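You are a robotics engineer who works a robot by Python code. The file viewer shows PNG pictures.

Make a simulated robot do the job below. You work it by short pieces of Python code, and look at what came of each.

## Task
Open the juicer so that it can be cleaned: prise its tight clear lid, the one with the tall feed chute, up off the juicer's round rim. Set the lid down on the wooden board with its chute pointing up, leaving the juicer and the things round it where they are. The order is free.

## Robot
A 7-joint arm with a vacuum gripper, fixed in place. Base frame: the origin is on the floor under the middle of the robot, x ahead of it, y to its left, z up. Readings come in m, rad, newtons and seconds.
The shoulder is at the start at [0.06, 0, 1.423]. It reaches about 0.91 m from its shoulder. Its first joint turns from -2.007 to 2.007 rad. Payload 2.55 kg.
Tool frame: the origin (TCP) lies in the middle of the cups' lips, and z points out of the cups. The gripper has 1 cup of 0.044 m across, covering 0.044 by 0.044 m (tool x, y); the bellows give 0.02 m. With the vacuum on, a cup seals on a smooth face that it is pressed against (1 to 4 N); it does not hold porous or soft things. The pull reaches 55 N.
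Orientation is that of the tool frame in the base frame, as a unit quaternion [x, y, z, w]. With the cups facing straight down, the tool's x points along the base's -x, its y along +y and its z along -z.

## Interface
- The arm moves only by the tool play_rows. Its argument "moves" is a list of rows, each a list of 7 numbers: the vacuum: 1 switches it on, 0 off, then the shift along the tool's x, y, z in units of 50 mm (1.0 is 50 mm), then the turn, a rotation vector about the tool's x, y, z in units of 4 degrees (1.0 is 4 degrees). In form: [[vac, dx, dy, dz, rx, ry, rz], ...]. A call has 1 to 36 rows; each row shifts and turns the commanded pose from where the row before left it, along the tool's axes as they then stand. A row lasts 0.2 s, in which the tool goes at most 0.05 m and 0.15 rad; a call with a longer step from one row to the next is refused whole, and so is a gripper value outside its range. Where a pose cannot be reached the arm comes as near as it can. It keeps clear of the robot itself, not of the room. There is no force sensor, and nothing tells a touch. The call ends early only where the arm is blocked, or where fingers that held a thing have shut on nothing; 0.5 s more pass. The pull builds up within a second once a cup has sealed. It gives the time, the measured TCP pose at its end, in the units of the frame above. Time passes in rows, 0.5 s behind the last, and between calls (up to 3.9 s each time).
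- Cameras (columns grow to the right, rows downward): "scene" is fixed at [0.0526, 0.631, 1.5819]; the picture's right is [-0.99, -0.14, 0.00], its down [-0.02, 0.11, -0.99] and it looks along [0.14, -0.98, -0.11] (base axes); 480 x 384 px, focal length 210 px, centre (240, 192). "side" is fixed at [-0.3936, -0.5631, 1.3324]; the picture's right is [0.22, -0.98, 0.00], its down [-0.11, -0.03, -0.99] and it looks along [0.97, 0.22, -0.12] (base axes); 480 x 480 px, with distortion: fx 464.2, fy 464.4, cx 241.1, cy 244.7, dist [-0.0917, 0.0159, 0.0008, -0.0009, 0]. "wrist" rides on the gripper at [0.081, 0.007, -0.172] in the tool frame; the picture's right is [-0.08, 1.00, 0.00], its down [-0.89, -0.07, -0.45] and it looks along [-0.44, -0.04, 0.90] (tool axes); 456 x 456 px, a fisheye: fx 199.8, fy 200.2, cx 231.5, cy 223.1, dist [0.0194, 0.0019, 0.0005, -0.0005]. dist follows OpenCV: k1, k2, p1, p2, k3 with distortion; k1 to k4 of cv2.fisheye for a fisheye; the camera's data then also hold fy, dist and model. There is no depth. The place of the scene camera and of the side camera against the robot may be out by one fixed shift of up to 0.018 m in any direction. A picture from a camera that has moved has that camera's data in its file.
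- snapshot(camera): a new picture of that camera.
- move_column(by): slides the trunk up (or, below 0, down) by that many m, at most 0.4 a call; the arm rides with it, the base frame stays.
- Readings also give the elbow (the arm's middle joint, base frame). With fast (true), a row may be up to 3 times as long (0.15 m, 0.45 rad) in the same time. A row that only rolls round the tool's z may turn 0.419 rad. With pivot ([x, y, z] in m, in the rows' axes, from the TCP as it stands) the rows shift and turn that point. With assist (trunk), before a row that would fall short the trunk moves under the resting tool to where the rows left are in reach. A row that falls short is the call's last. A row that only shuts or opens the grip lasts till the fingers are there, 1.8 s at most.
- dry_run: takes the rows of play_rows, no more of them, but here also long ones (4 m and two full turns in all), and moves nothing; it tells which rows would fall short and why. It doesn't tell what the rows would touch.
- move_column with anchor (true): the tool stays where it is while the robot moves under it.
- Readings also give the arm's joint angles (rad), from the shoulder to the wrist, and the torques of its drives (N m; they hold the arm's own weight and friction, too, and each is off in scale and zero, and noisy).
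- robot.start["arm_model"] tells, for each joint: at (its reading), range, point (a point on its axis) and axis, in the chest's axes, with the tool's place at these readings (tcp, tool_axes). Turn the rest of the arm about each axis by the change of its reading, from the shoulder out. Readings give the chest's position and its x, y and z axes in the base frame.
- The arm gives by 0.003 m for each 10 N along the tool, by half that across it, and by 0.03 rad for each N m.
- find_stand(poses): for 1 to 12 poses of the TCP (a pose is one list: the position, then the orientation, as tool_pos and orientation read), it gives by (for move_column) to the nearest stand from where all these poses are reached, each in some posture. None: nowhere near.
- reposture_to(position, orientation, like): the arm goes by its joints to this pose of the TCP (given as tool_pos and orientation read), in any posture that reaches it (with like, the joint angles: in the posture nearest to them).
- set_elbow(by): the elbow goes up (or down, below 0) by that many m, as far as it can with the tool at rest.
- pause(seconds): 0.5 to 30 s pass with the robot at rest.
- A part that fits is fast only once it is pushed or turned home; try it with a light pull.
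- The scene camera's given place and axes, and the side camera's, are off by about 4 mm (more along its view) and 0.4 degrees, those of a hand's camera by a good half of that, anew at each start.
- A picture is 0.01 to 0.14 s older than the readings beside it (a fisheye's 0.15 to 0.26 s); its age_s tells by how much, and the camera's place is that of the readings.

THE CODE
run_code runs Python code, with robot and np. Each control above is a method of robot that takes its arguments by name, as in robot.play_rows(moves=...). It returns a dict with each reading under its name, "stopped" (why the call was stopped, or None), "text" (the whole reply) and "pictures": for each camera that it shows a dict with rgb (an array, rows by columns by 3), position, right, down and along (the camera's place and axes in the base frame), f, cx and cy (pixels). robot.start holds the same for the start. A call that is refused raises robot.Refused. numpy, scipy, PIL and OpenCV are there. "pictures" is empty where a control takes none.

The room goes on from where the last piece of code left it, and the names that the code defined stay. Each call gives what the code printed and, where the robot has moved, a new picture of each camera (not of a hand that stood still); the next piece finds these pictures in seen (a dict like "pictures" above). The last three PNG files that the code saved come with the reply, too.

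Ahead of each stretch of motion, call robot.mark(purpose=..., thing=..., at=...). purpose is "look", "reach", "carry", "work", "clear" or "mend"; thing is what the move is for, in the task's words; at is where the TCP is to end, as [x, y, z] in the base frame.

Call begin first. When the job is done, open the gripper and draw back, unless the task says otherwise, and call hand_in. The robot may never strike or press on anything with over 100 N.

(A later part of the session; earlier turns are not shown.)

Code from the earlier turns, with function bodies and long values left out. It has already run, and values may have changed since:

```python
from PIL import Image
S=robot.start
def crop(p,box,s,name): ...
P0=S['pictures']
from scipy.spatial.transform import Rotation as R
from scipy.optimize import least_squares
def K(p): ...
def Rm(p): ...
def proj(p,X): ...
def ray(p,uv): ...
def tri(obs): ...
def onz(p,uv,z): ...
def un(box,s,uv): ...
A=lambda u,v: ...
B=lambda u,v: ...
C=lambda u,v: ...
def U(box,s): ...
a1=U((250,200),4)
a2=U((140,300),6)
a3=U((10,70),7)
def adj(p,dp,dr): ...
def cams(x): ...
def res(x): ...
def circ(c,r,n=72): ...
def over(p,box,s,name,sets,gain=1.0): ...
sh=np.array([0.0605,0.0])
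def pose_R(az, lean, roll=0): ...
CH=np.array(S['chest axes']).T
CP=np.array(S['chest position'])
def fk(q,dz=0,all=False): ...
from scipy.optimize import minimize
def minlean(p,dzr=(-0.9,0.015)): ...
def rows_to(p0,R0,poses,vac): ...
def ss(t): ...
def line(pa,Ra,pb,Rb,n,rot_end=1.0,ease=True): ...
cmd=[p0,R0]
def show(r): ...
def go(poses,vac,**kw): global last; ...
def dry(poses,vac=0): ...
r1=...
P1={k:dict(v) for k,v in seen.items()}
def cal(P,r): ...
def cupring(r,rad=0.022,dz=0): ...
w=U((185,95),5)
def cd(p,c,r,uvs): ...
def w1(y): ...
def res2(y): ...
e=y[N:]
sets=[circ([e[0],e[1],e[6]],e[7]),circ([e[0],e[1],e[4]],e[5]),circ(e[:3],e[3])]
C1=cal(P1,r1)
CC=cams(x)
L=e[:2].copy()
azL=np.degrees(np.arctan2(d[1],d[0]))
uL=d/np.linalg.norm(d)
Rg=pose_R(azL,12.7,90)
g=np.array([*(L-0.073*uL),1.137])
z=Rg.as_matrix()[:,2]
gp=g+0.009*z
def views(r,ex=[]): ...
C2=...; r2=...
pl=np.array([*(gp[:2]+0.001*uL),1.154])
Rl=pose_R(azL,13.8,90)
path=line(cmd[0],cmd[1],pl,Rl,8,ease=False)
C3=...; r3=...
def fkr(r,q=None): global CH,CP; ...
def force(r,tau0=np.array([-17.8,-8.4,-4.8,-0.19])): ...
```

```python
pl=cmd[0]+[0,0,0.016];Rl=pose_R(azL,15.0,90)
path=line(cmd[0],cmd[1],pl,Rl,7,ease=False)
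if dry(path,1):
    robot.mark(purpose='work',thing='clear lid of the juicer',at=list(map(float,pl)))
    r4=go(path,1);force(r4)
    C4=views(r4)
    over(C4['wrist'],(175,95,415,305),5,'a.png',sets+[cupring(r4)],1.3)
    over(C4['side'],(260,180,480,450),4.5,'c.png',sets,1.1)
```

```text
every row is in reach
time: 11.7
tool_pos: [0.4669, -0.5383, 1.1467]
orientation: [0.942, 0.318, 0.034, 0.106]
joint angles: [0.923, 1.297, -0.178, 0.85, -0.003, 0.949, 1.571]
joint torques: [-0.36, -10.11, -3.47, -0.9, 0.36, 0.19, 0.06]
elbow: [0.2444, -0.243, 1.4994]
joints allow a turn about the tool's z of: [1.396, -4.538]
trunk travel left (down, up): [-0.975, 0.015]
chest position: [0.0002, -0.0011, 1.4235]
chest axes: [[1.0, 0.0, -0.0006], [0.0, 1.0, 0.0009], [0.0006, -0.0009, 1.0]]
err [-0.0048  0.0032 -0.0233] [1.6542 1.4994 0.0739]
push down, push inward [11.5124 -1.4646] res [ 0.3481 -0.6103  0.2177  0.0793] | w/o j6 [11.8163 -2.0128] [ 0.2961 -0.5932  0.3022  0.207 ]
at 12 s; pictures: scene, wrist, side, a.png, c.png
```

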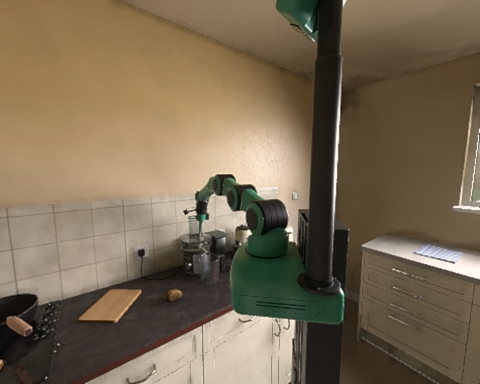

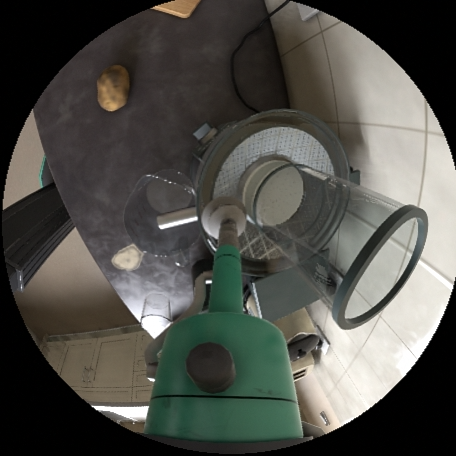

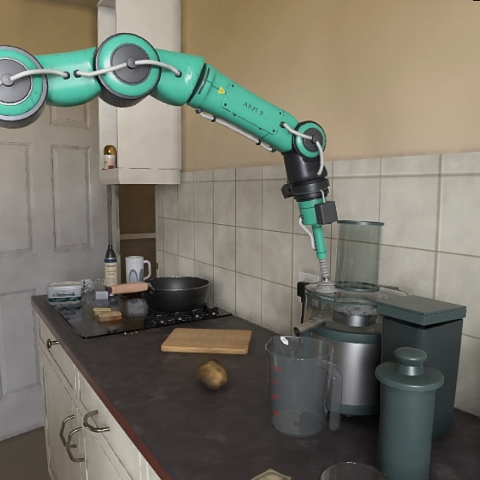

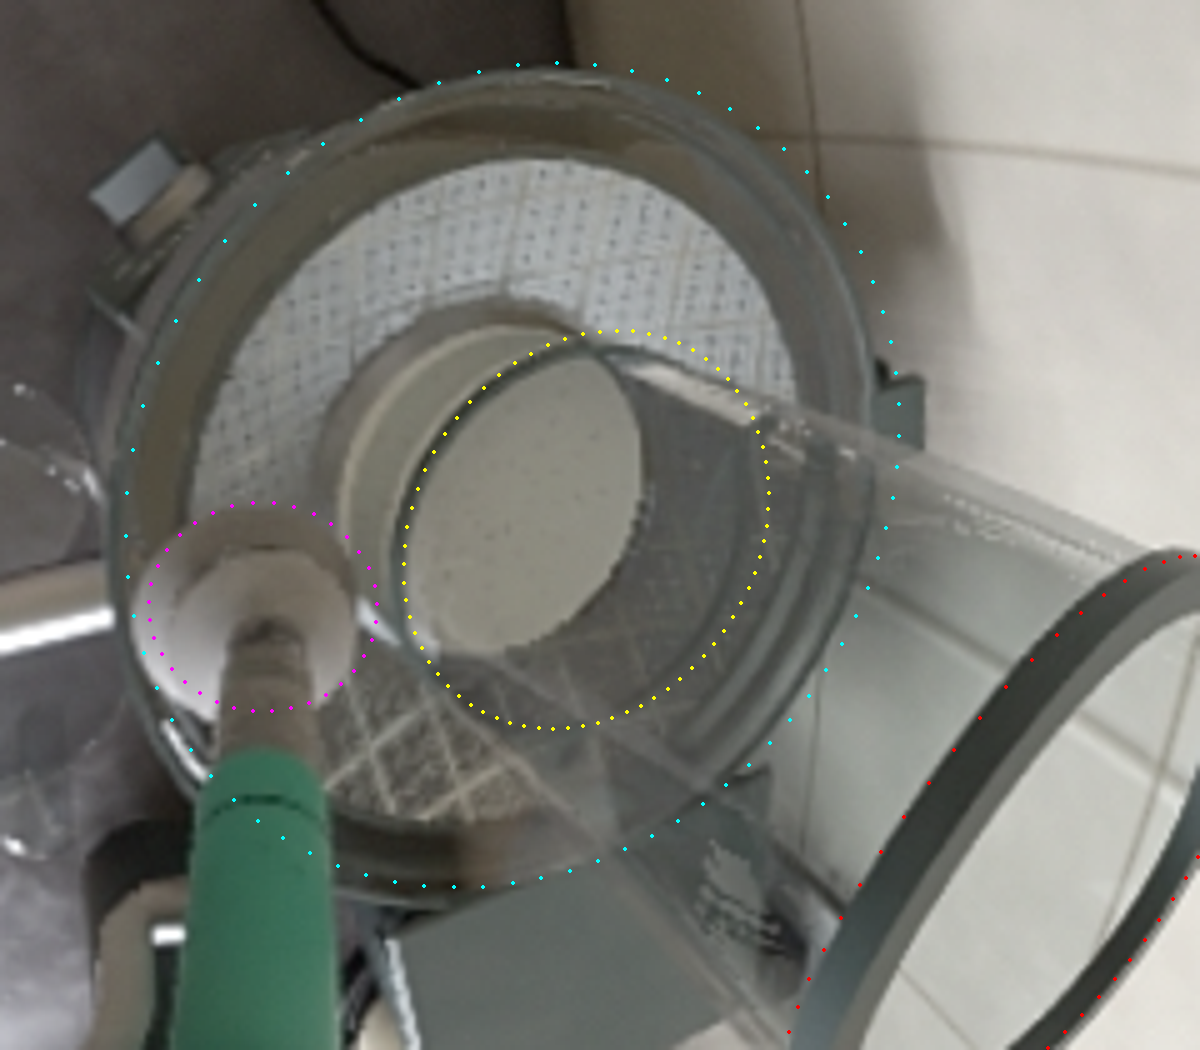

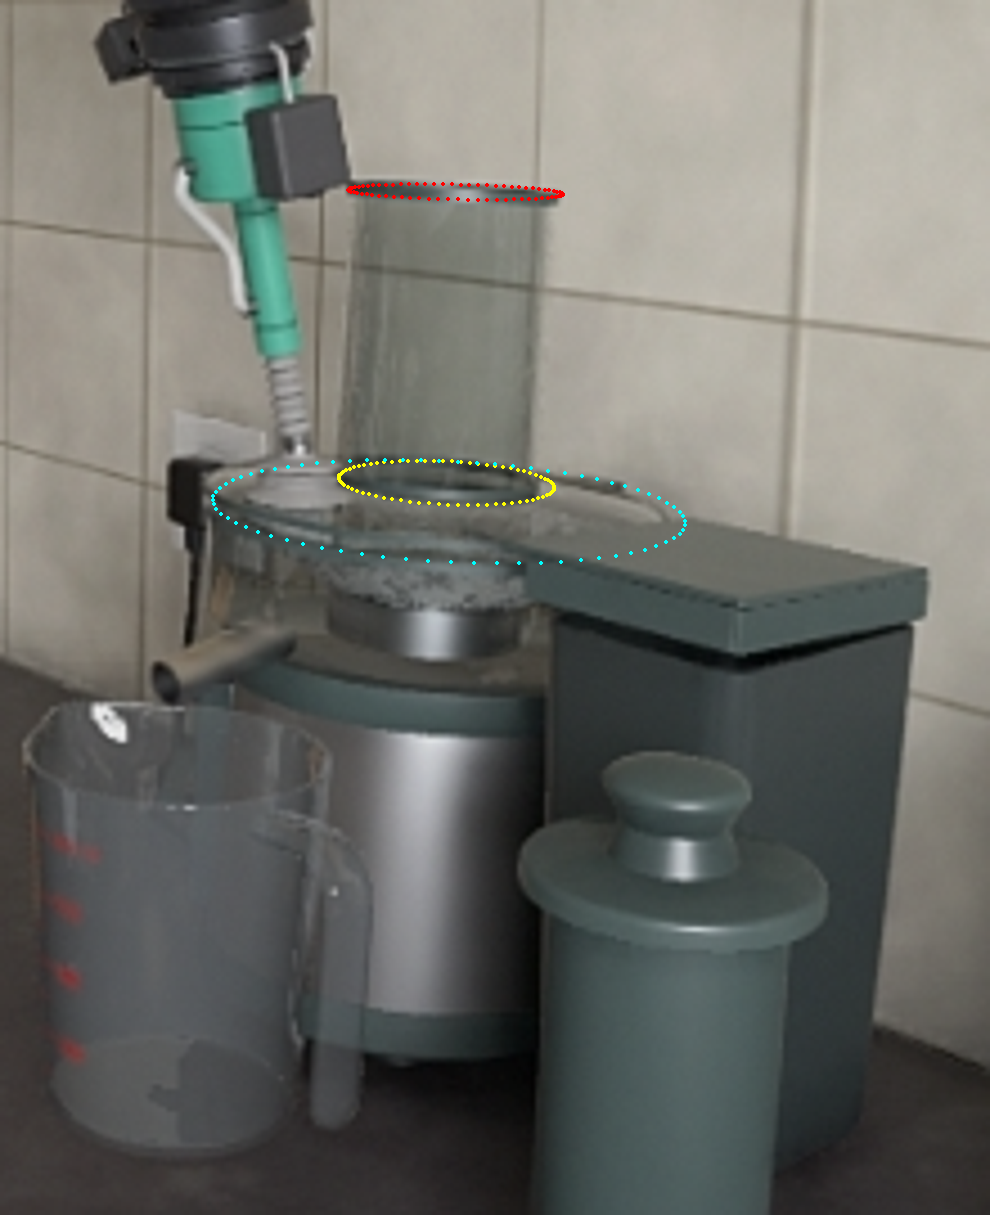

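```python
print(r2['stopped'],r3['stopped'],r4['stopped'],r4.keys())
sn=robot.snapshot(camera='side');print({k:v for k,v in sn.items() if k!='pictures'})
def sbs(ps,box,s,name,gain=1.3):
    ims=[]
    for p in ps:
        a=255*(np.asarray(p['rgb']).astype(float)/255)**(1/gain)
        im=Image.fromarray(a.astype(np.uint8)).crop(box);ims.append(np.array(im.resize((int(im.width*s),int(im.height*s)),Image.BICUBIC)))
    Image.fromarray(np.vstack(ims)).save(name)
sbs([P1['side'],C3['side'],sn['pictures']['side']],(285,275,425,340),7,'a.png')
sbs([P1['side'],C3['side'],sn['pictures']['side']],(260,385,400,445),7,'b.png',1.8)
```

```text
None None None dict_keys(['stopped', 'text', 'time', 'tool_pos', 'orientation', 'joint angles', 'joint torques', 'elbow', "joints allow a turn about the tool's z of", 'trunk travel left (down, up)', 'chest position', 'chest axes', 'pictures'])
{'stopped': None, 'text': 'taken', 'taken': ''}
at 12 s; pictures: a.png, b.png
```

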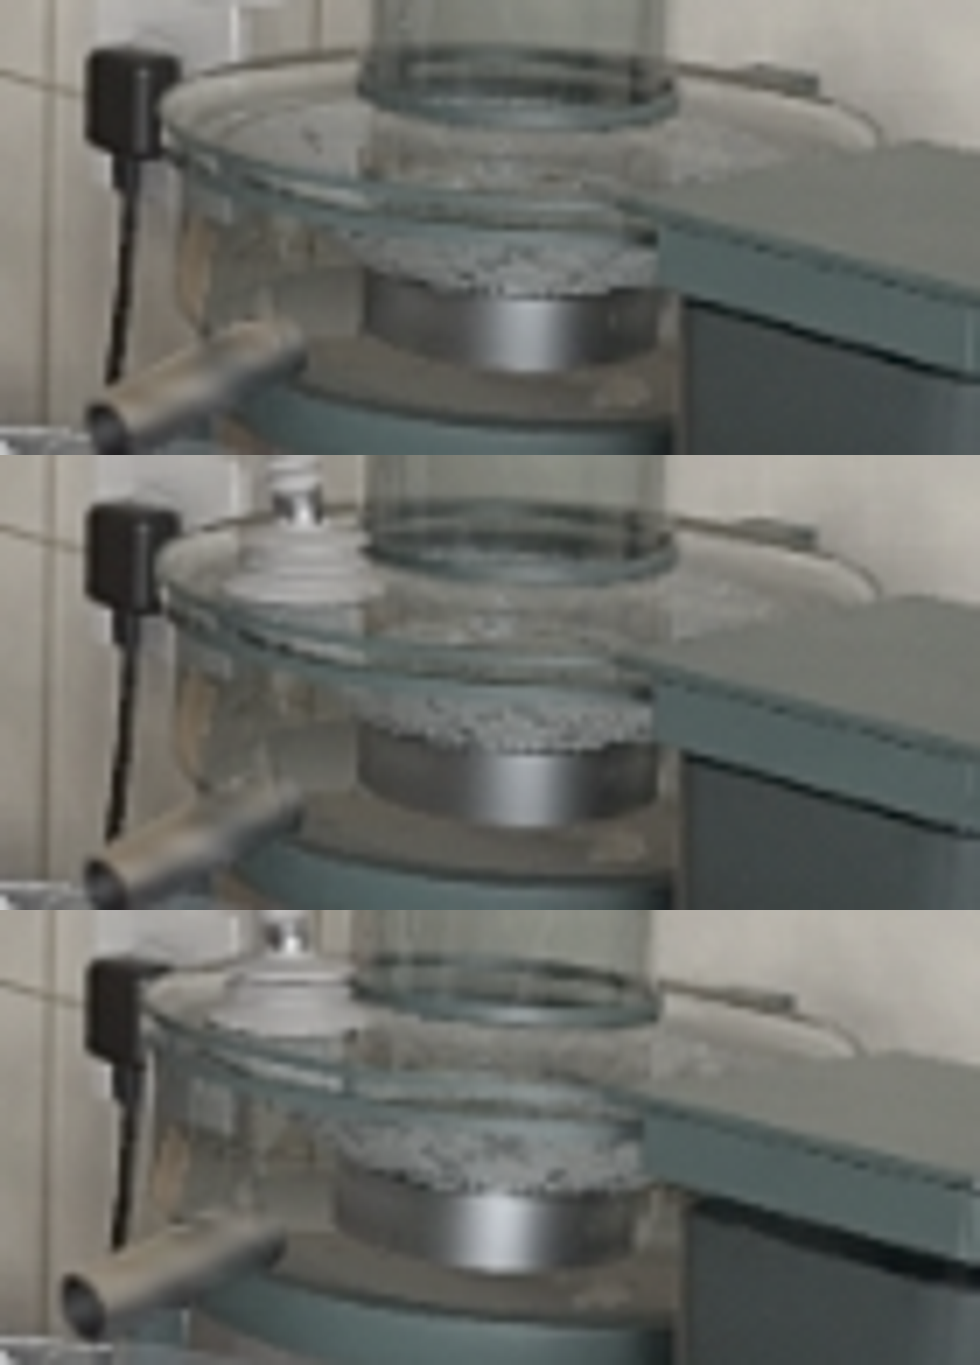

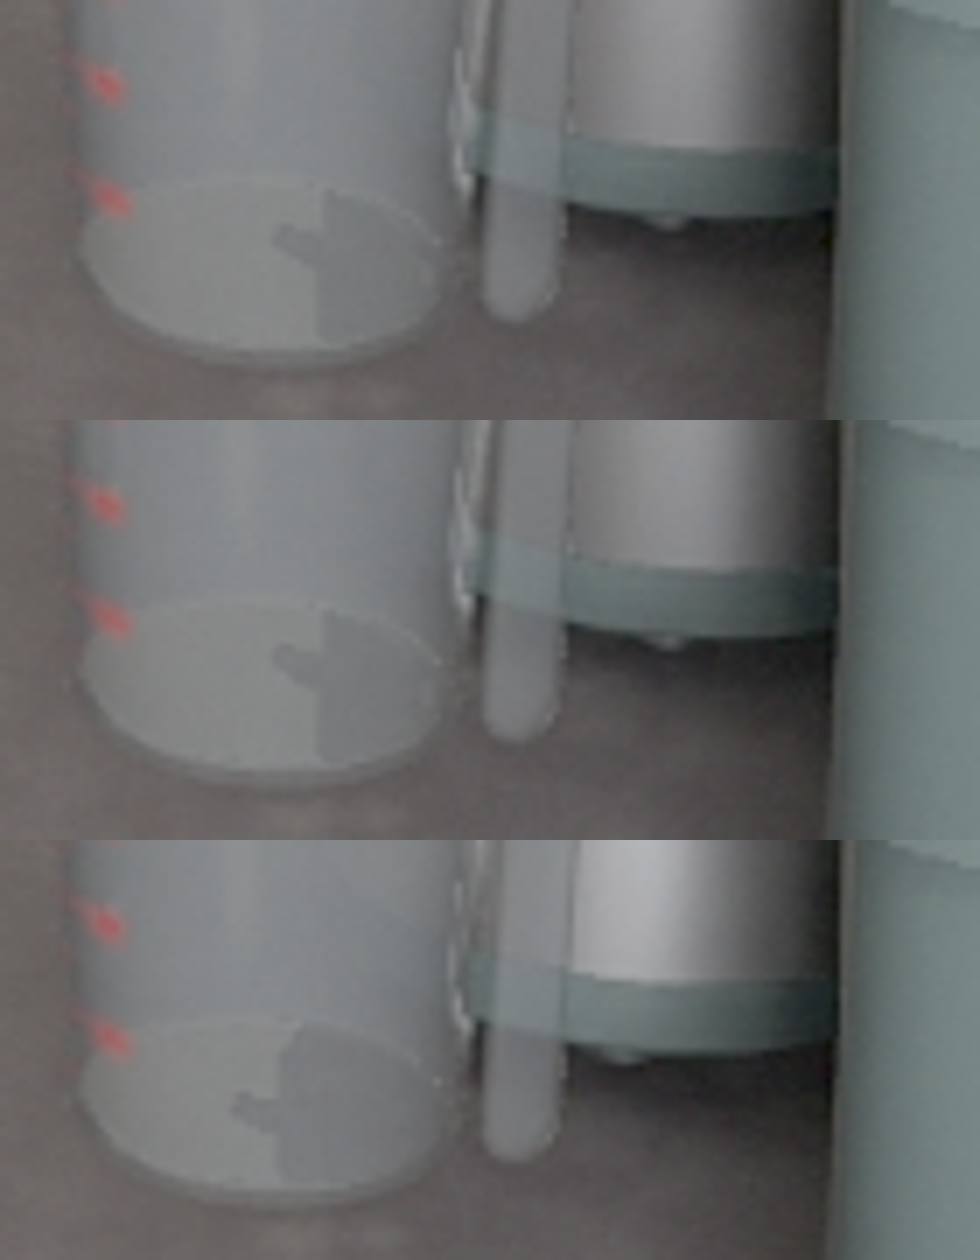

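```python
from scipy.ndimage import map_coordinates, gaussian_filter
def gray(p): return gaussian_filter(np.asarray(p['rgb']).astype(float).mean(2),0.6)
def reg(pa,pb,box,rngpx=8):
    a=gray(pa);b=gray(pb);yy,xx=np.mgrid[box[1]:box[3],box[0]:box[2]];T=a[yy,xx];T=(T-T.mean())/T.std()
    def c(d):
        V=map_coordinates(b,[yy+d[1],xx+d[0]],order=1);V=(V-V.mean())/V.std();return -(T*V).mean()
    best=min(((c((i,j)),i,j) for i in range(-rngpx,rngpx+1) for j in range(-rngpx,rngpx+1)))
    r=minimize(c,np.array(best[1:])+0.1,method='Nelder-Mead',options=dict(initial_simplex=np.array(best[1:])+np.array([[0.3,0.3],[-.4,0.1],[0.1,-.4]])));return np.r_[r.x,-r.fun].round(2)
patches=dict(ctopR=(368,217,390,232),tab=(386,280,407,291),collar=(345,281,385,296),spout=(294,320,330,342),hoodR=(455,300,474,320),hub=(334,314,378,331),base=(343,402,376,420),hoodfar=(405,290,430,300))
for n,bx in patches.items(): print(n,[reg(P0['side'],Cx['side'],bx) for Cx in (C1,C2,C3,C4)])
def hs(ps,box,s,name,gain=1.3):
    ims=[]
    for p in ps:
        a=255*(np.asarray(p['rgb']).astype(float)/255)**(1/gain)
        im=Image.fromarray(a.astype(np.uint8)).crop(box);ims.append(np.array(im.resize((int(im.width*s),int(im.height*s)),Image.LANCZOS)))
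    Image.fromarray(np.hstack(ims)).save(name)
hs([C1['side'],C2['side'],C3['side'],C4['side']],(298,255,348,325),8,'a.png',1.0)
hs([C2['wrist'],C3['wrist'],C4['wrist']],(185,170,275,300),6,'b.png')
hs([C1['scene'],C2['scene'],C3['scene'],C4['scene']],(170,205,235,285),6,'c.png')
```

```text
ctopR [array([-0.,  0.,  1.]), array([-0.02,  0.01,  1.  ]), array([-0.51, -0.15,  1.  ]), array([-0.28, -0.43,  0.98])]
tab [array([0.01, 0.01, 1.  ]), array([-0., -0.,  1.]), array([-0.01, -0.19,  1.  ]), array([-3.28,  1.21,  0.98])]
collar [array([-0.01,  0.  ,  1.  ]), array([-0.02, -0.01,  1.  ]), array([-0.32, -0.15,  0.99]), array([-2.48, -0.3 ,  0.87])]
spout [array([0.02, 0.02, 1.  ]), array([0.03, 0.05, 1.  ]), array([-0.12,  0.26,  0.99]), array([-3.35, -4.4 ,  0.74])]
hoodR [array([-0., -0.,  1.]), array([-0., -0.,  1.]), array([-0.31, -0.2 ,  1.  ]), array([-2.1 , -0.09,  0.97])]
hub [array([0.01, 0.  , 1.  ]), array([0.04, 0.01, 1.  ]), array([-0.27,  0.  ,  1.  ]), array([-3.48, -1.7 ,  0.97])]
base [array([ 0.02, -0.  ,  1.  ]), array([-0.05, -0.  ,  1.  ]), array([-0.03,  0.04,  1.  ]), array([-4.41, -0.86,  0.98])]
hoodfar [array([-0.02, -0.01,  1.  ]), array([-0.04, -0.03,  1.  ]), array([-0.22, -0.16,  1.  ]), array([-3.28,  0.08,  0.99])]
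at 12 s; pictures: a.png, b.png, c.png
```

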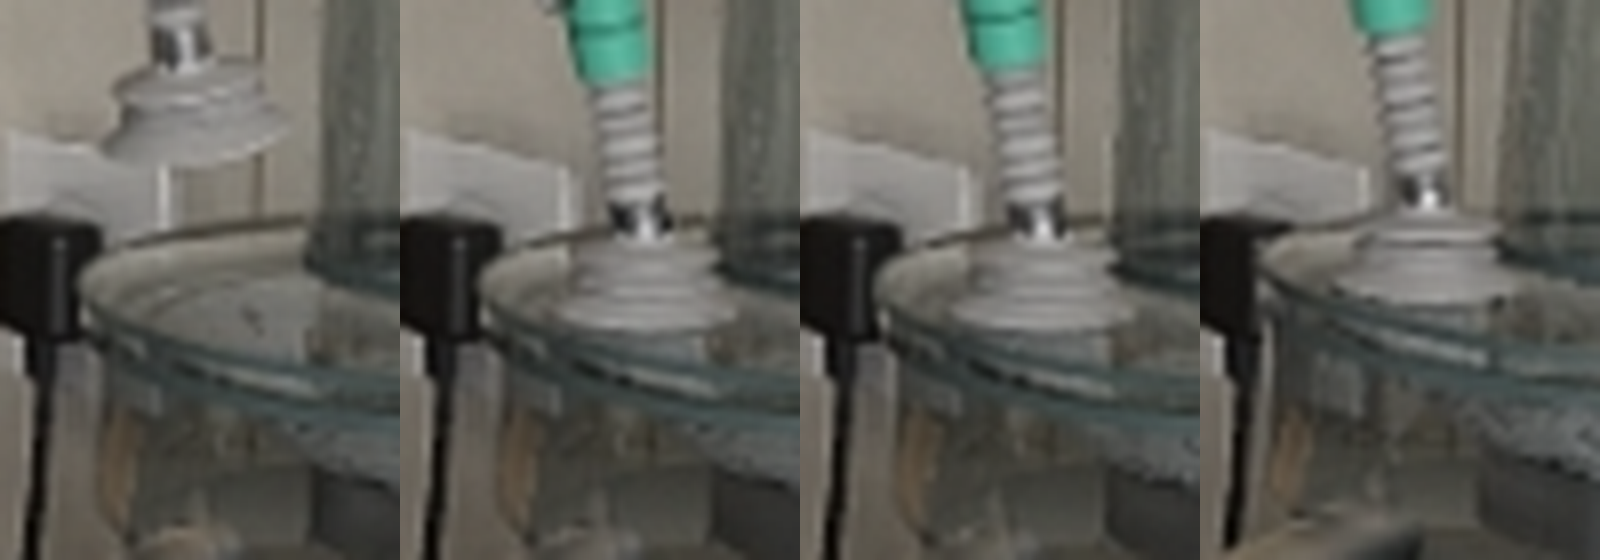

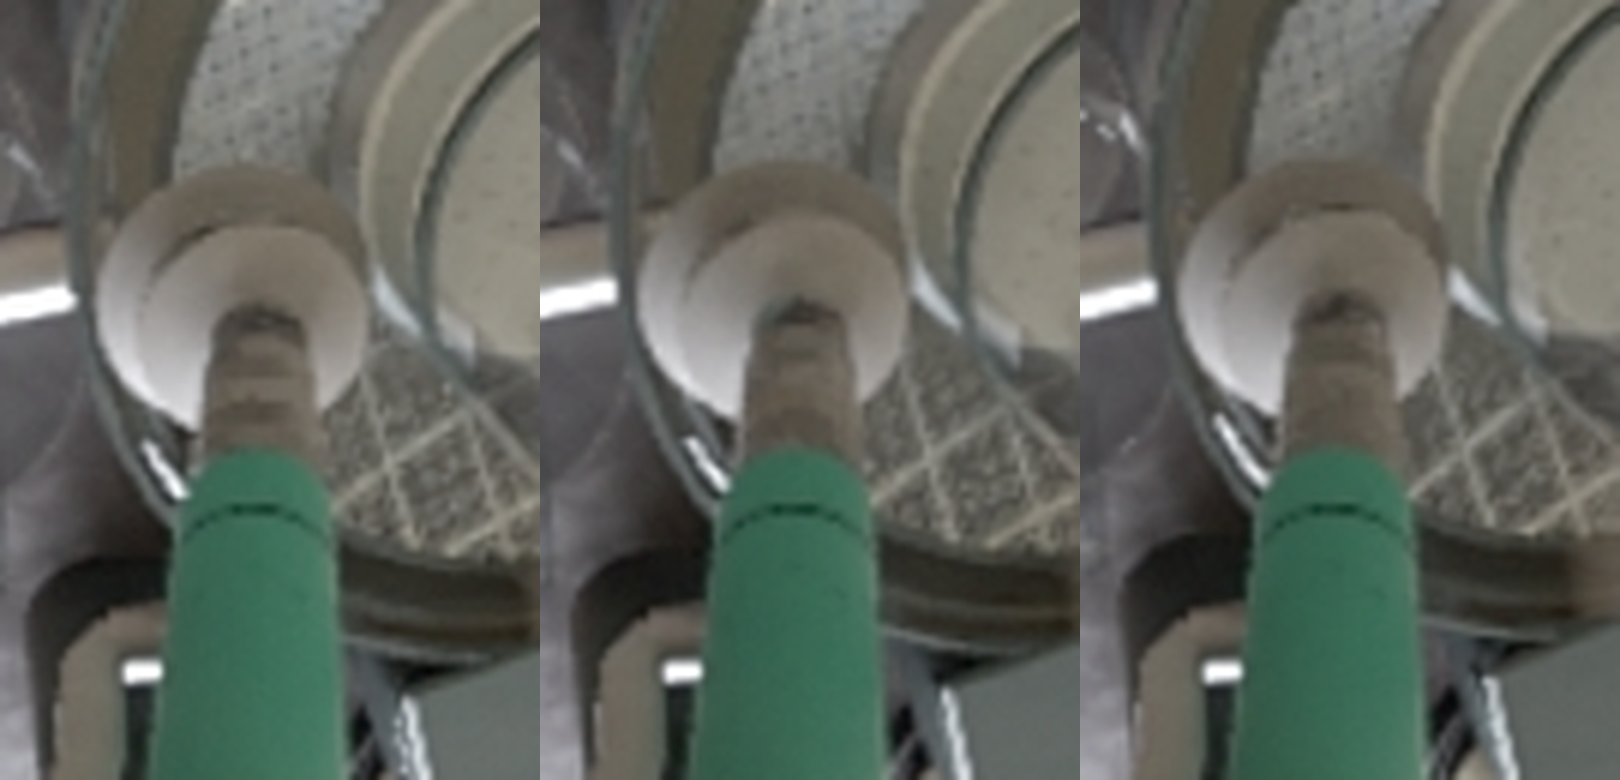

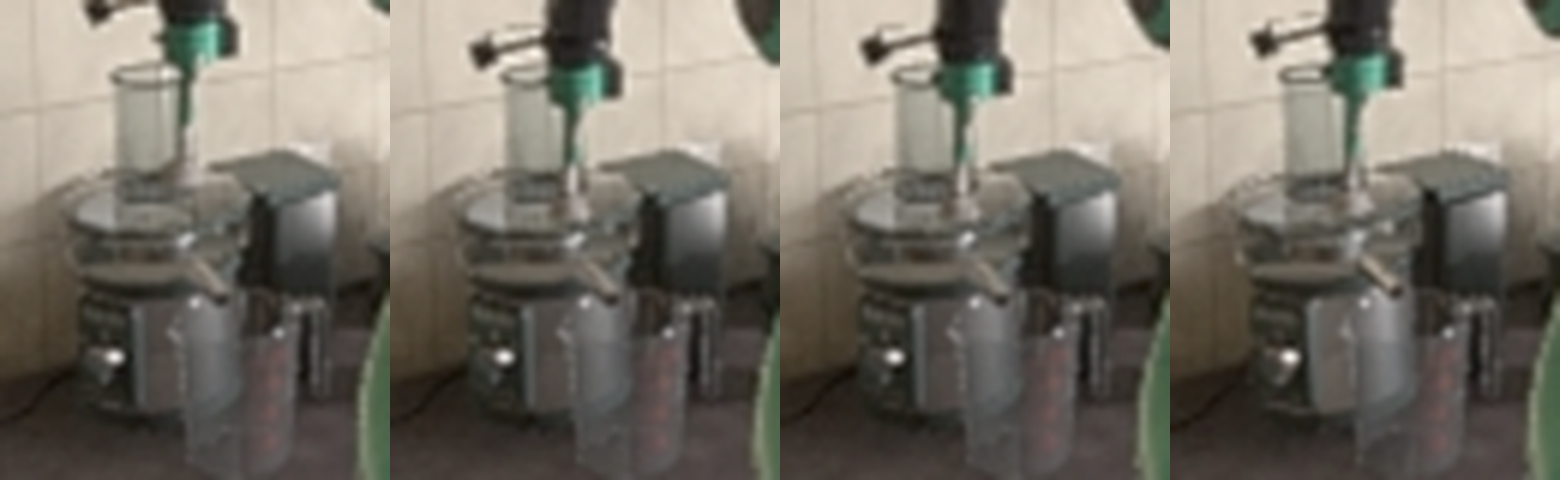

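```python
pn=np.array([0.4628,-0.5302,1.137]);Rn=pose_R(azL,12.7,90)
path=line(cmd[0],cmd[1],pn,Rn,8)
if dry(path,1):
    robot.mark(purpose='mend',thing='juicer, set back on its feet',at=list(map(float,pn)))
    r5=go(path,1);force(r5)
    C5=views(r5)
    for n,bx in patches.items(): print(n,reg(P0['side'],C5['side'],bx,10))
    over(C5['wrist'],(175,95,415,305),5,'a.png',[cupring(r5)],1.3)
    over(C5['side'],(260,180,480,450),4.5,'c.png',sets,1.1)
```

```text
every row is in reach
time: 13.5
tool_pos: [0.4586, -0.5314, 1.1376]
orientation: [0.942, 0.317, 0.034, 0.105]
joint angles: [0.923, 1.288, -0.162, 0.874, -0.003, 0.923, 1.569]
joint torques: [-1.56, -1.39, 1.24, 1.74, 1.12, -1.32, 0.01]
elbow: [0.2465, -0.2464, 1.5025]
joints allow a turn about the tool's z of: [1.396, -4.538]
trunk travel left (down, up): [-0.975, 0.015]
chest position: [-0.0048, 0.0036, 1.423]
chest axes: [[1.0, -0.0001, 0.0029], [0.0001, 1.0, -0.0026], [-0.0029, 0.0026, 1.0]]
err [-0.0042 -0.0012  0.0006] [-0.0648  0.1317 -0.026 ]
push down, push inward [ 28.1851 -11.3139] res [ 0.741  -1.2852  0.4401  0.1927] | w/o j6 [ 28.9042 -12.5764] [ 0.6183 -1.2438  0.6394  0.4858]
ctopR [-6.22  0.15  0.99]
tab [-6.83  0.73  0.97]
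collar [-6.47  0.66  0.98]
spout [-6.59  0.85  0.72]
hoodR [-5.45  0.69  0.91]
hub [-6.64  0.97  0.99]
base [-4.55  1.93  0.98]
hoodfar [-6.36  0.66  0.99]
at 14 s; pictures: scene, wrist, side, a.png, c.png
```

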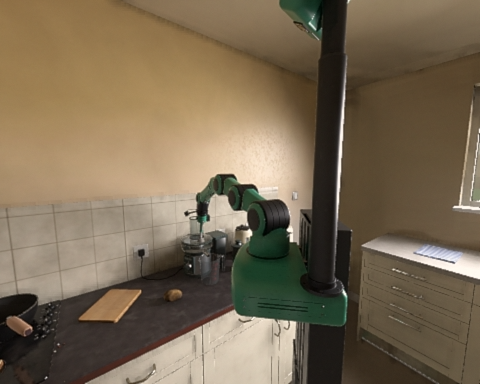

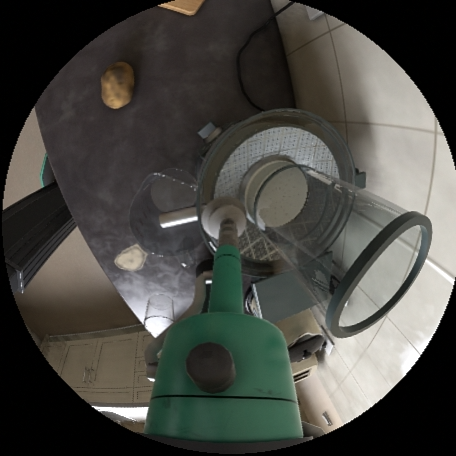

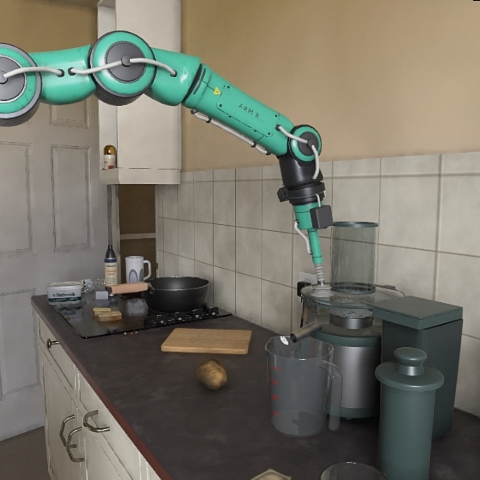

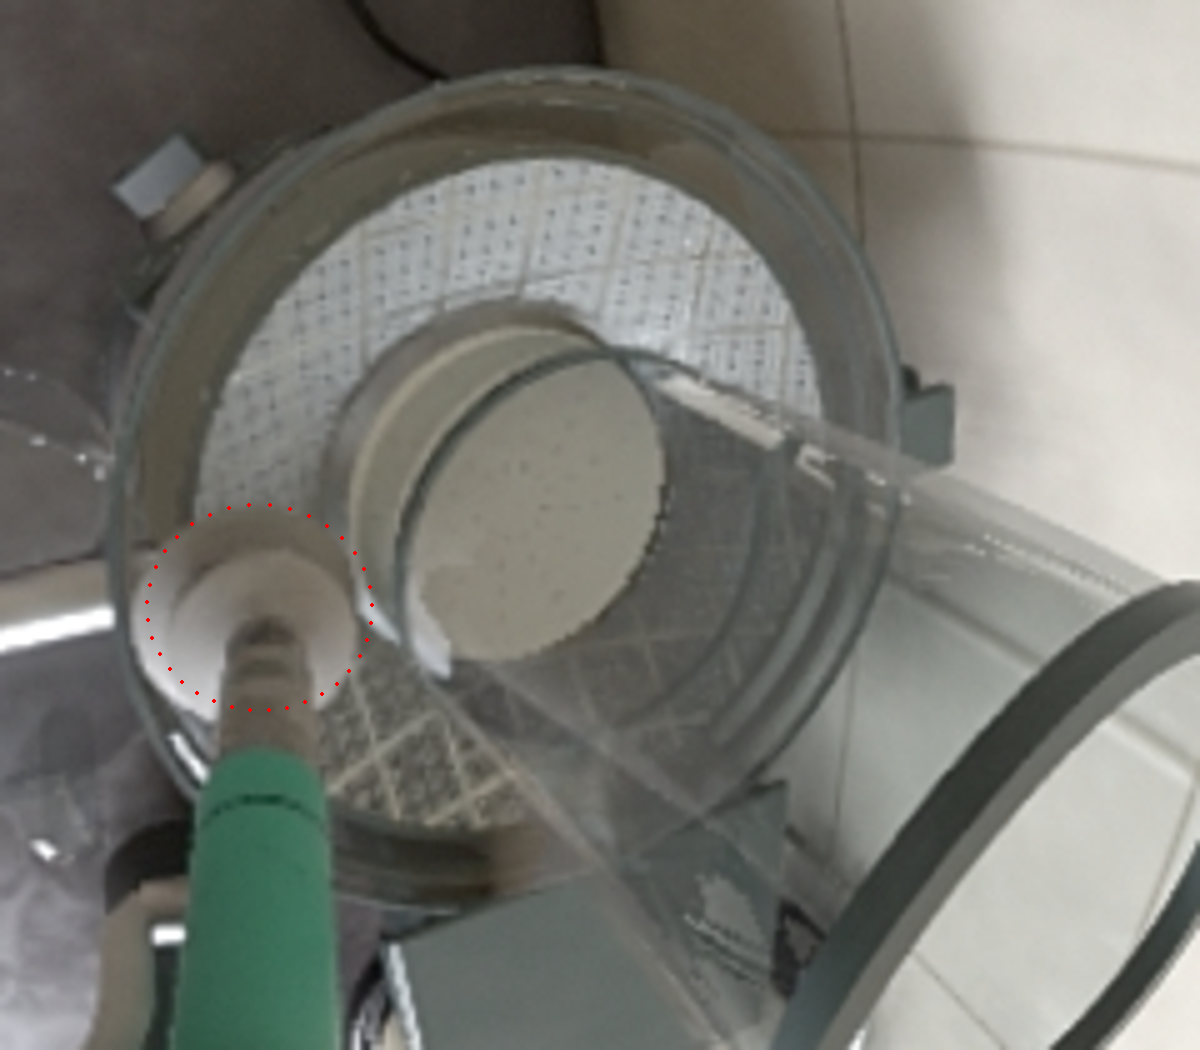

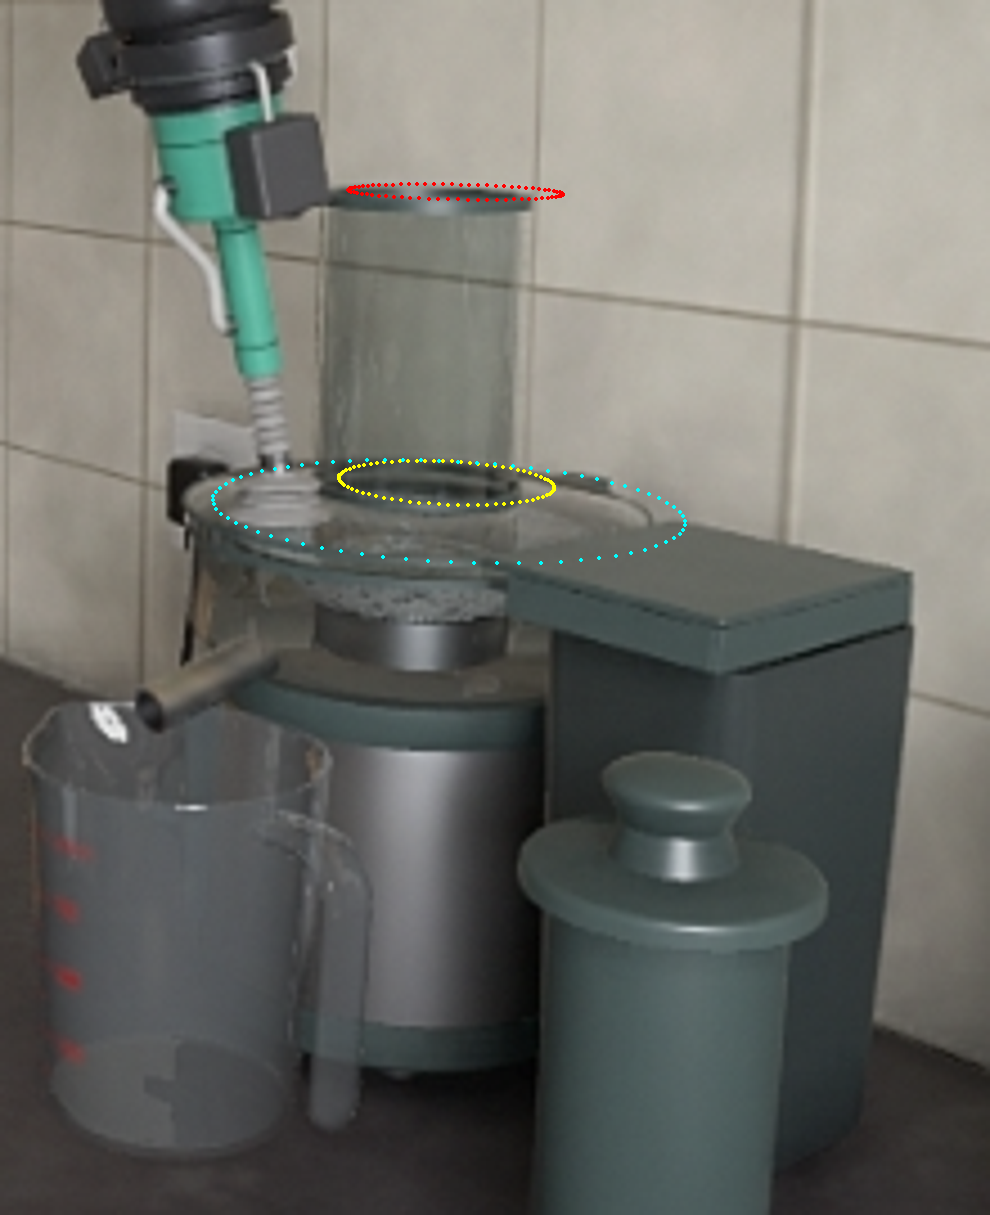

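```python
inW=[w(*p) for p in [(980,503),(1050,540),(1064,610),(1030,735),(950,850),(860,935),(770,968),(700,890),(745,720),(850,572)]]
f=least_squares(lambda v:cd(C1['wrist'],[v[0],v[1],e[6]],v[2],inW),[*L,0.037],x_scale=0.01);print('inner',f.x,f.fun.round(1))
w5=U((175,95),5)
rim5=[w5(*p) for p in [(555,65),(680,84),(780,145),(850,230),(893,340),(903,470),(880,590),(820,705),(430,92),(320,150),(220,235),(150,335),(115,440),(107,560),(130,690)]]
f=least_squares(lambda v:cd(C5['wrist'],[v[0],v[1],v[2]],e[3],rim5),[*L,1.132],x_scale=0.01);print('rim now',f.x,f.fun.round(1))
L2=f.x[:2];print(L2-L,proj(C5['side'],[*L2,1.265])-proj(C5['side'],[*L,1.265]))
# gripper profile from the start picture
def along_tool(uv):
    d=ray(CC['side'],a3(*uv));o=CC['side']['position'];t=np.array(S['tool_pos']);n=(t-o);n[2]=0;n/=np.linalg.norm(n)
    X=o+d*((t-o)@n)/(d@n);return round(float(np.cross(n,X-t)[2]),4),round(float(X[2]-t[2]),4)
for n,uv in dict(cupL=(300,908),cupR=(460,908),disc=(315,858),springL=(350,750),springR=(404,750),stemlo=(340,688),stemloR=(408,688),stemhi=(333,440),bodyL=(268,425),bodyR=(465,310),hose1=(420,608),hose2=(418,520),hose3=(480,405)).items(): print(n,along_tool(uv))
print('jug',onz(CC['side'],a1(192,895),0.908),onz(CC['side'],a1(82,890),0.908),'foot',onz(CC['side'],a1(420,870),0.908))
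print('wall',onz(CC['side'],a1(830,838),0.908),onz(CC['side'],a1(20,492),0.908),onz(CC['side'],a2(560,95),0.908))
```

```text
inner [ 0.5138 -0.5973  0.0392] [-0.   1.2  0.5 -1.1 -2.4 -0.5  1.6  0.3 -0.9 -0.6]
rim now [ 0.5026 -0.5871  1.1325] [ 0.2  0.8  0.4 -0.  -0.4 -0.3  0.2 -0.  -0.9 -1.1  0.1  1.1  0.6 -0.4 -0.3]
[-0.0114  0.0102] [[-5.344   0.3403]]
cupL (0.0206, 0.001)
cupR (-0.0215, 0.0004)
disc (0.0161, 0.0146)
springL (0.006, 0.0438)
springR (-0.0081, 0.0438)
stemlo (0.008, 0.0606)
stemloR (-0.0097, 0.0606)
stemhi (0.0078, 0.1272)
bodyL (0.0243, 0.1308)
bodyR (-0.0275, 0.1632)
hose1 (-0.0136, 0.0824)
hose2 (-0.0137, 0.1062)
hose3 (-0.0309, 0.1377)
jug [ 0.399  -0.4953  0.908 ] [ 0.3933 -0.4455  0.908 ] foot [ 0.4434 -0.5977  0.908 ]
wall [ 0.5109 -0.7961  0.908 ] [ 1.0128 -0.2952  0.908 ] [ 1.0793 -0.2081  0.908 ]
at 14 s; pictures: none, as the robot has not moved
```

```python
from scipy.interpolate import CubicSpline
L2=np.array([0.503,-0.586]);d=L2-sh;az2=np.degrees(np.arctan2(d[1],d[0]));u2=d/np.linalg.norm(d);print(az2,np.linalg.norm(d))
off=np.array([0.0008,0.002,0.0014])
def cp(rho,z): return np.array([*(L2+rho*u2),z])+off
def spl(W,n):
    W=np.array(W);s=np.r_[0,np.cumsum(np.linalg.norm(np.diff(W,axis=0),axis=1))];cs=CubicSpline(s/s[-1],W,bc_type='natural')
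    t=np.arange(1,n+1)/n;return cs(0.35*t+0.65*ss(t))
W=[cmd[0],cp(-0.084,1.19),cp(-0.085,1.25),cp(-0.062,1.294),cp(-0.022,1.303),cp(-0.003,1.28),cp(0.002,1.25)]
n=20;Pp=spl(W,n);t=np.arange(1,n+1)/n
def trap(t): t=np.clip(t,0,1);return 0.75*t+0.25*ss(t)
path=[(p,pose_R(az2,12.7+(30-12.7)*trap(tt/0.65),90-105*trap((tt-0.05)/0.75))) for p,tt in zip(Pp,t)]
path=[(cmd[0].copy(),cmd[1])]+path
rw=np.array(rows_to(cmd[0],cmd[1],path,0));print(np.linalg.norm(rw[:,1:4],axis=1).max(),np.linalg.norm(rw[:,4:],axis=1).max()*4)
# clearance check against the chute
def gpts():
    P=[]
    for s,r in [(0,.022),(.015,.017)]+[(s,.008) for s in np.arange(.02,.06,.005)]+[(s,.0095) for s in np.arange(.06,.128,.005)]+[(s,.027) for s in(.128,.15,.175)]+[(.18,.036),(.22,.036)]:
        P.append(circ([0,0,-s],r,24))
    P.append(np.array([[a,b,-c] for a in(-.025,-.05) for b in(-.018,0,.018) for c in(.125,.165)]))
    P.append(np.array([[0,-.022,-.082],[0,-.022,-.106],[0,-.04,-.138],[.04,0,-.155]]))
    P.append(np.array([[.081+a,.007+b,-.185+c] for a in(-.02,.02) for b in(-.02,.02) for c in(-.02,.02)]))
    return np.vstack(P)
GP=gpts()
def clear(p,Rr,c=None):
    c=L2 if c is None else c
    X=p-off+Rr.apply(GP);r=np.linalg.norm(X[:,:2]-c,axis=1);z=X[:,2]
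    d1=np.hypot(np.maximum(np.abs(r-0.039)-0.0015,0),np.maximum(z-1.268,0))
    d2=np.hypot(np.maximum(np.abs(r-0.041)-0.0035,0),np.maximum(np.abs(z-1.265)-.003,0))
    return min(d1.min(),d2.min())
print(np.array([clear(*q) for q in path]))
if dry(path,0):
    robot.mark(purpose='reach',thing="lid's feed chute, to prise the lid",at=list(map(float,cp(0.014,1.195))))
    r6=go(path,0)
    C6=views(r6)
    sets2=[circ([*L2,e[6]],e[7]),circ([*L2,e[4]],e[5]),circ([*L2,e[2]],e[3])]
    for n_,bx in patches.items(): print(n_,reg(P0['side'],C6['side'],bx,10))
    over(C6['wrist'],(130,90,330,310),5,'a.png',sets2,1.3)
    over(C6['side'],(260,150,440,350),5.5,'c.png',sets2+[cupring(r6)],1.1)
```

```text
-52.942836412194985 0.7343039220922084
0.3654211398978263 8.00314655758978
[0.0057 0.0078 0.0108 0.0141 0.0179 0.0215 0.0245 0.0263 0.0265 0.021  0.0185 0.0264 0.0335 0.0305 0.0256 0.0192 0.0146 0.0157 0.0155 0.0153 0.0151]
every row is in reach
time: 19.5
tool_pos: [0.5053, -0.5883, 1.2504]
orientation: [0.314, 0.913, -0.145, 0.215]
joint angles: [0.923, 1.091, -0.136, 0.948, -0.002, 0.714, -0.258]
joint torques: [-0.2, -16.68, -8.1, -5.19, -0.16, -0.3, 0.06]
elbow: [0.2359, -0.2328, 1.5566]
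joints allow a turn about the tool's z of: [3.142, -2.618]
trunk travel left (down, up): [-0.975, 0.015]
chest position: [0.0012, -0.0014, 1.4221]
chest axes: [[1.0, 0.0, -0.0007], [0.0, 1.0, 0.0009], [0.0007, -0.0009, 1.0]]
err [ 0.0003 -0.0027 -0.001 ] [-0.0604 -0.0348 -0.0178]
ctopR [-6.54  0.29  0.97]
tab [-7.27  0.65  0.97]
collar [-6.9   0.72  0.98]
spout [-7.31  1.23  0.72]
hoodR [-5.65  0.72  0.9 ]
hub [-6.87  1.2   0.99]
base [-4.71  2.28  0.98]
hoodfar [-6.6   0.74  0.99]
at 19 s; pictures: scene, wrist, side, a.png, c.png
```

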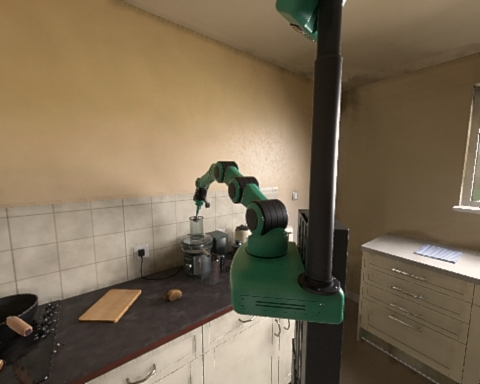

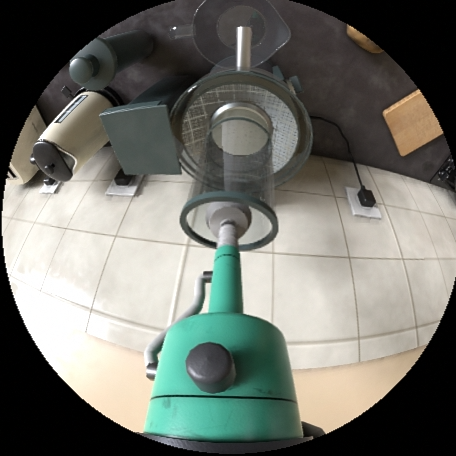

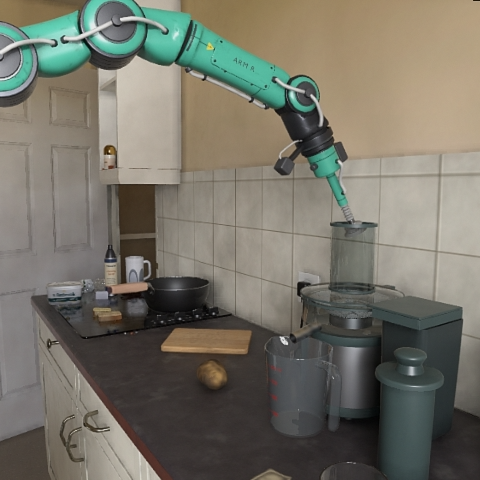

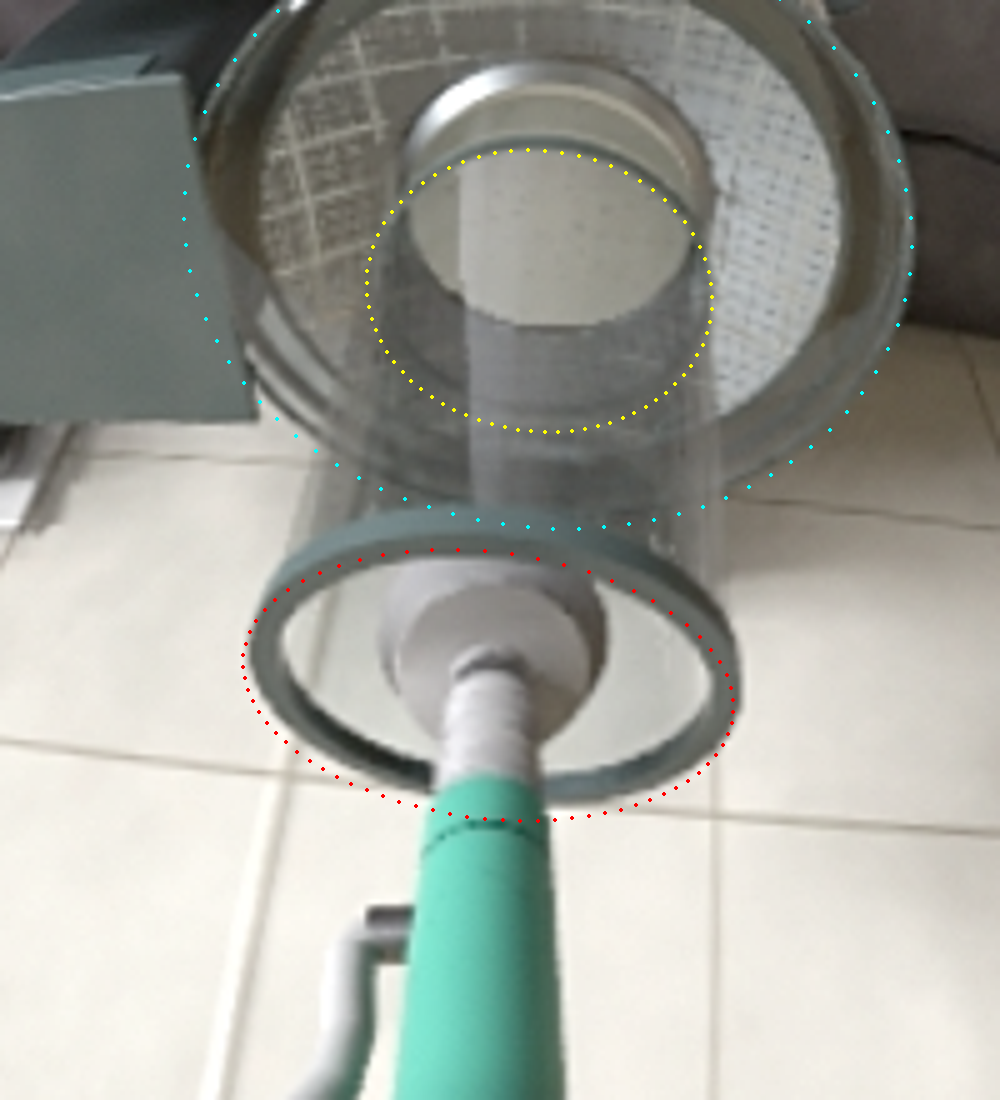

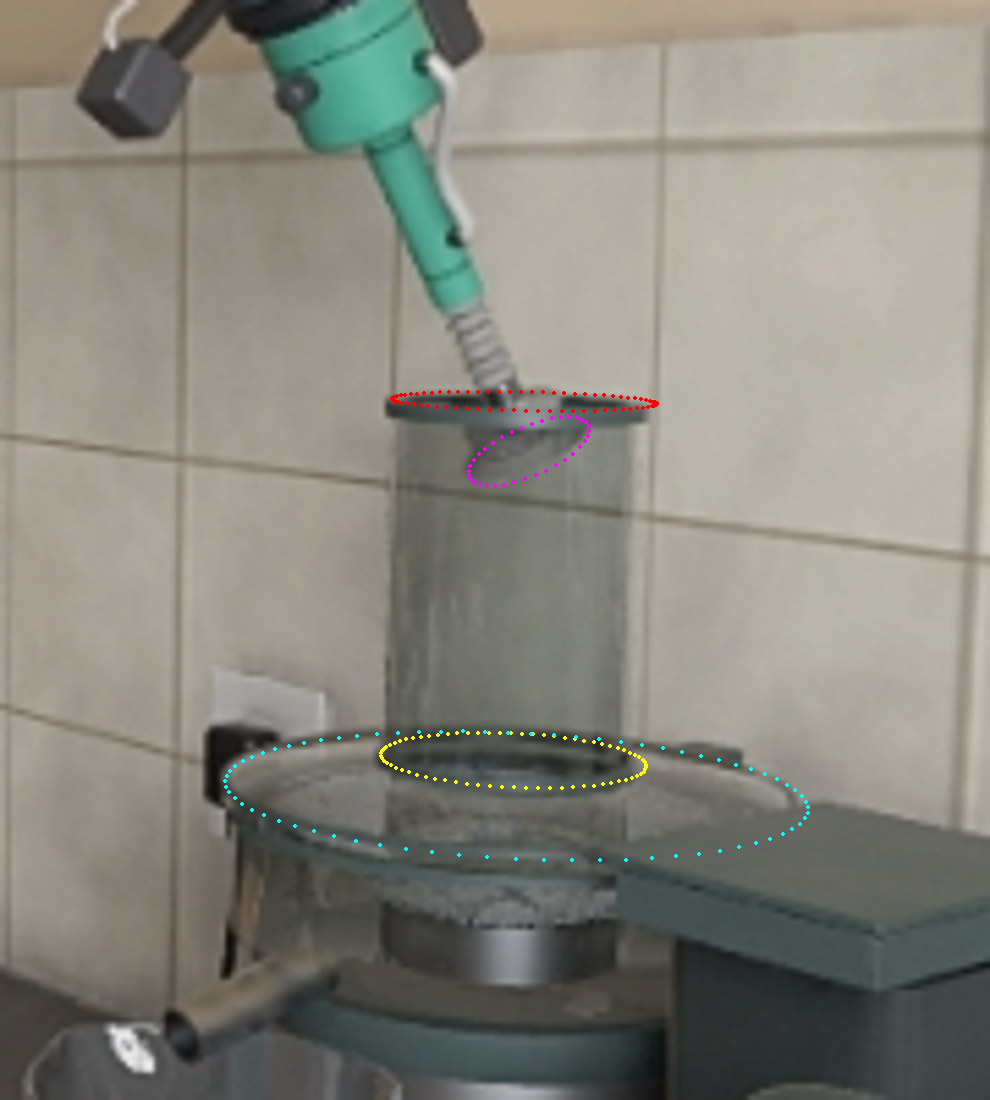

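```python
L2=np.array([0.5015,-0.584]);off=np.array([0.0,0.0025,0.001])
W=[cmd[0],cp(0.009,1.222),cp(0.0175,1.192)]
Pp=spl(W,7);t=np.arange(1,8)/7
pathA=[(p,pose_R(az2,30-0.5*tt,-15)) for p,tt in zip(Pp,t)]
print(np.array([clear(*q) for q in pathA]))
piv=pathA[-1][0]-0.05*pathA[-1][1].as_matrix()[:,2]
def lev(lean,drho=0,dz=0):
    Rr=pose_R(az2,lean,-15);return (piv+np.r_[drho*u2,dz]+0.05*Rr.as_matrix()[:,2],Rr)
pathB=[lev(29.5+i,0.0004*i) for i in range(1,8)]
# gravity model for the pitch joints from the free readings
def feats(r):
    p,M,js=fkr(r);u=(p[:2]-sh);u/=np.linalg.norm(u);q=[js[1],js[2],js[3],js[5],p]
    return np.array([(q[i+1]-q[i])[:2]@u for i in range(4)])
Ag=[];bg=[]
for r in(S,r1,r6):
    f_=feats(r)
    for j in range(4):
        Ag.append(np.r_[f_*(np.arange(4)>=j),np.eye(4)[j]]);bg.append(r['joint torques'][[1,2,3,5][j]])
gm=np.linalg.lstsq(np.array(Ag),np.array(bg),rcond=None)[0];print(gm,(np.array(Ag)@gm-bg).round(2))
def wrench(r,at=None):
    f_=feats(r);t0=np.array([np.r_[f_*(np.arange(4)>=j),np.eye(4)[j]]@gm for j in range(4)])
    b=np.array(r['joint torques'])[[1,2,3,5]]-t0
    p,M,js=fkr(r);u=(p[:2]-sh);u/=np.linalg.norm(u);p=p if at is None else np.array(at)
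    A_=np.array([[-(p-js[i])[:2]@u,-(js[i]-p)[2],-1] for i in(1,2,3,5)])
    s=np.linalg.lstsq(A_,b,rcond=None)[0];print('dtau',b,'up,out,moment',s,'res',b-A_@s)
if dry(pathA+pathB,0):
    robot.mark(purpose='work',thing='clear lid, prised by its feed chute',at=list(map(float,pathB[-1][0])))
    r7=go(pathA+pathB,0);wrench(r7,[*L2,1.135])
    C7=views(r7)
    for n_,bx in patches.items(): print(n_,reg(P0['side'],C7['side'],bx,12))
    over(C7['wrist'],(110,30,350,310),4,'a.png',[],1.3)
    over(C7['side'],(260,150,440,350),5.5,'c.png',[cupring(r7)],1.1)
```

```text
[0.0125 0.0117 0.0095 0.0061 0.0036 0.0025 0.0009]
[-55.8725 -24.9454  -9.4147  -2.562   -1.9866  -1.0649  -1.8462   0.0063] [ 0.   -0.    0.01 -0.    0.07 -0.05 -0.08  0.05 -0.08  0.05  0.07 -0.04]
every row is in reach
time: 23.2
tool_pos: [0.5156, -0.6045, 1.1952]
orientation: [0.31, 0.899, -0.174, 0.256]
joint angles: [0.923, 1.141, -0.066, 0.974, -0.005, 0.459, -0.255]
joint torques: [-0.17, -17.4, -8.84, -5.95, 0.04, -0.67, 0.0]
elbow: [0.239, -0.2343, 1.5318]
joints allow a turn about the tool's z of: [3.142, -2.793]
trunk travel left (down, up): [-0.975, 0.015]
chest position: [0.001, -0.0012, 1.4221]
chest axes: [[1.0, 0.0, -0.0006], [0.0, 1.0, 0.0008], [0.0006, -0.0008, 1.0]]
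err [-0.0012 -0.0027 -0.0011] [ 0.2883  0.3482 -0.1429]
dtau [-0.3606 -0.6972 -0.8942 -0.2632] up,out,moment [ 0.1142  5.263  -1.2315] res [ 0.0031 -0.0068  0.0041 -0.0004]
ctopR [-6.71  0.25  0.98]
tab [-7.28  0.65  0.97]
collar [-6.91  0.72  0.98]
spout [-6.74  1.28  0.71]
hoodR [-5.65  0.71  0.9 ]
hub [-6.88  1.2   0.99]
base [-4.71  2.27  0.98]
hoodfar [-6.61  0.75  0.99]
at 23 s; pictures: scene, wrist, side, a.png, c.png
```

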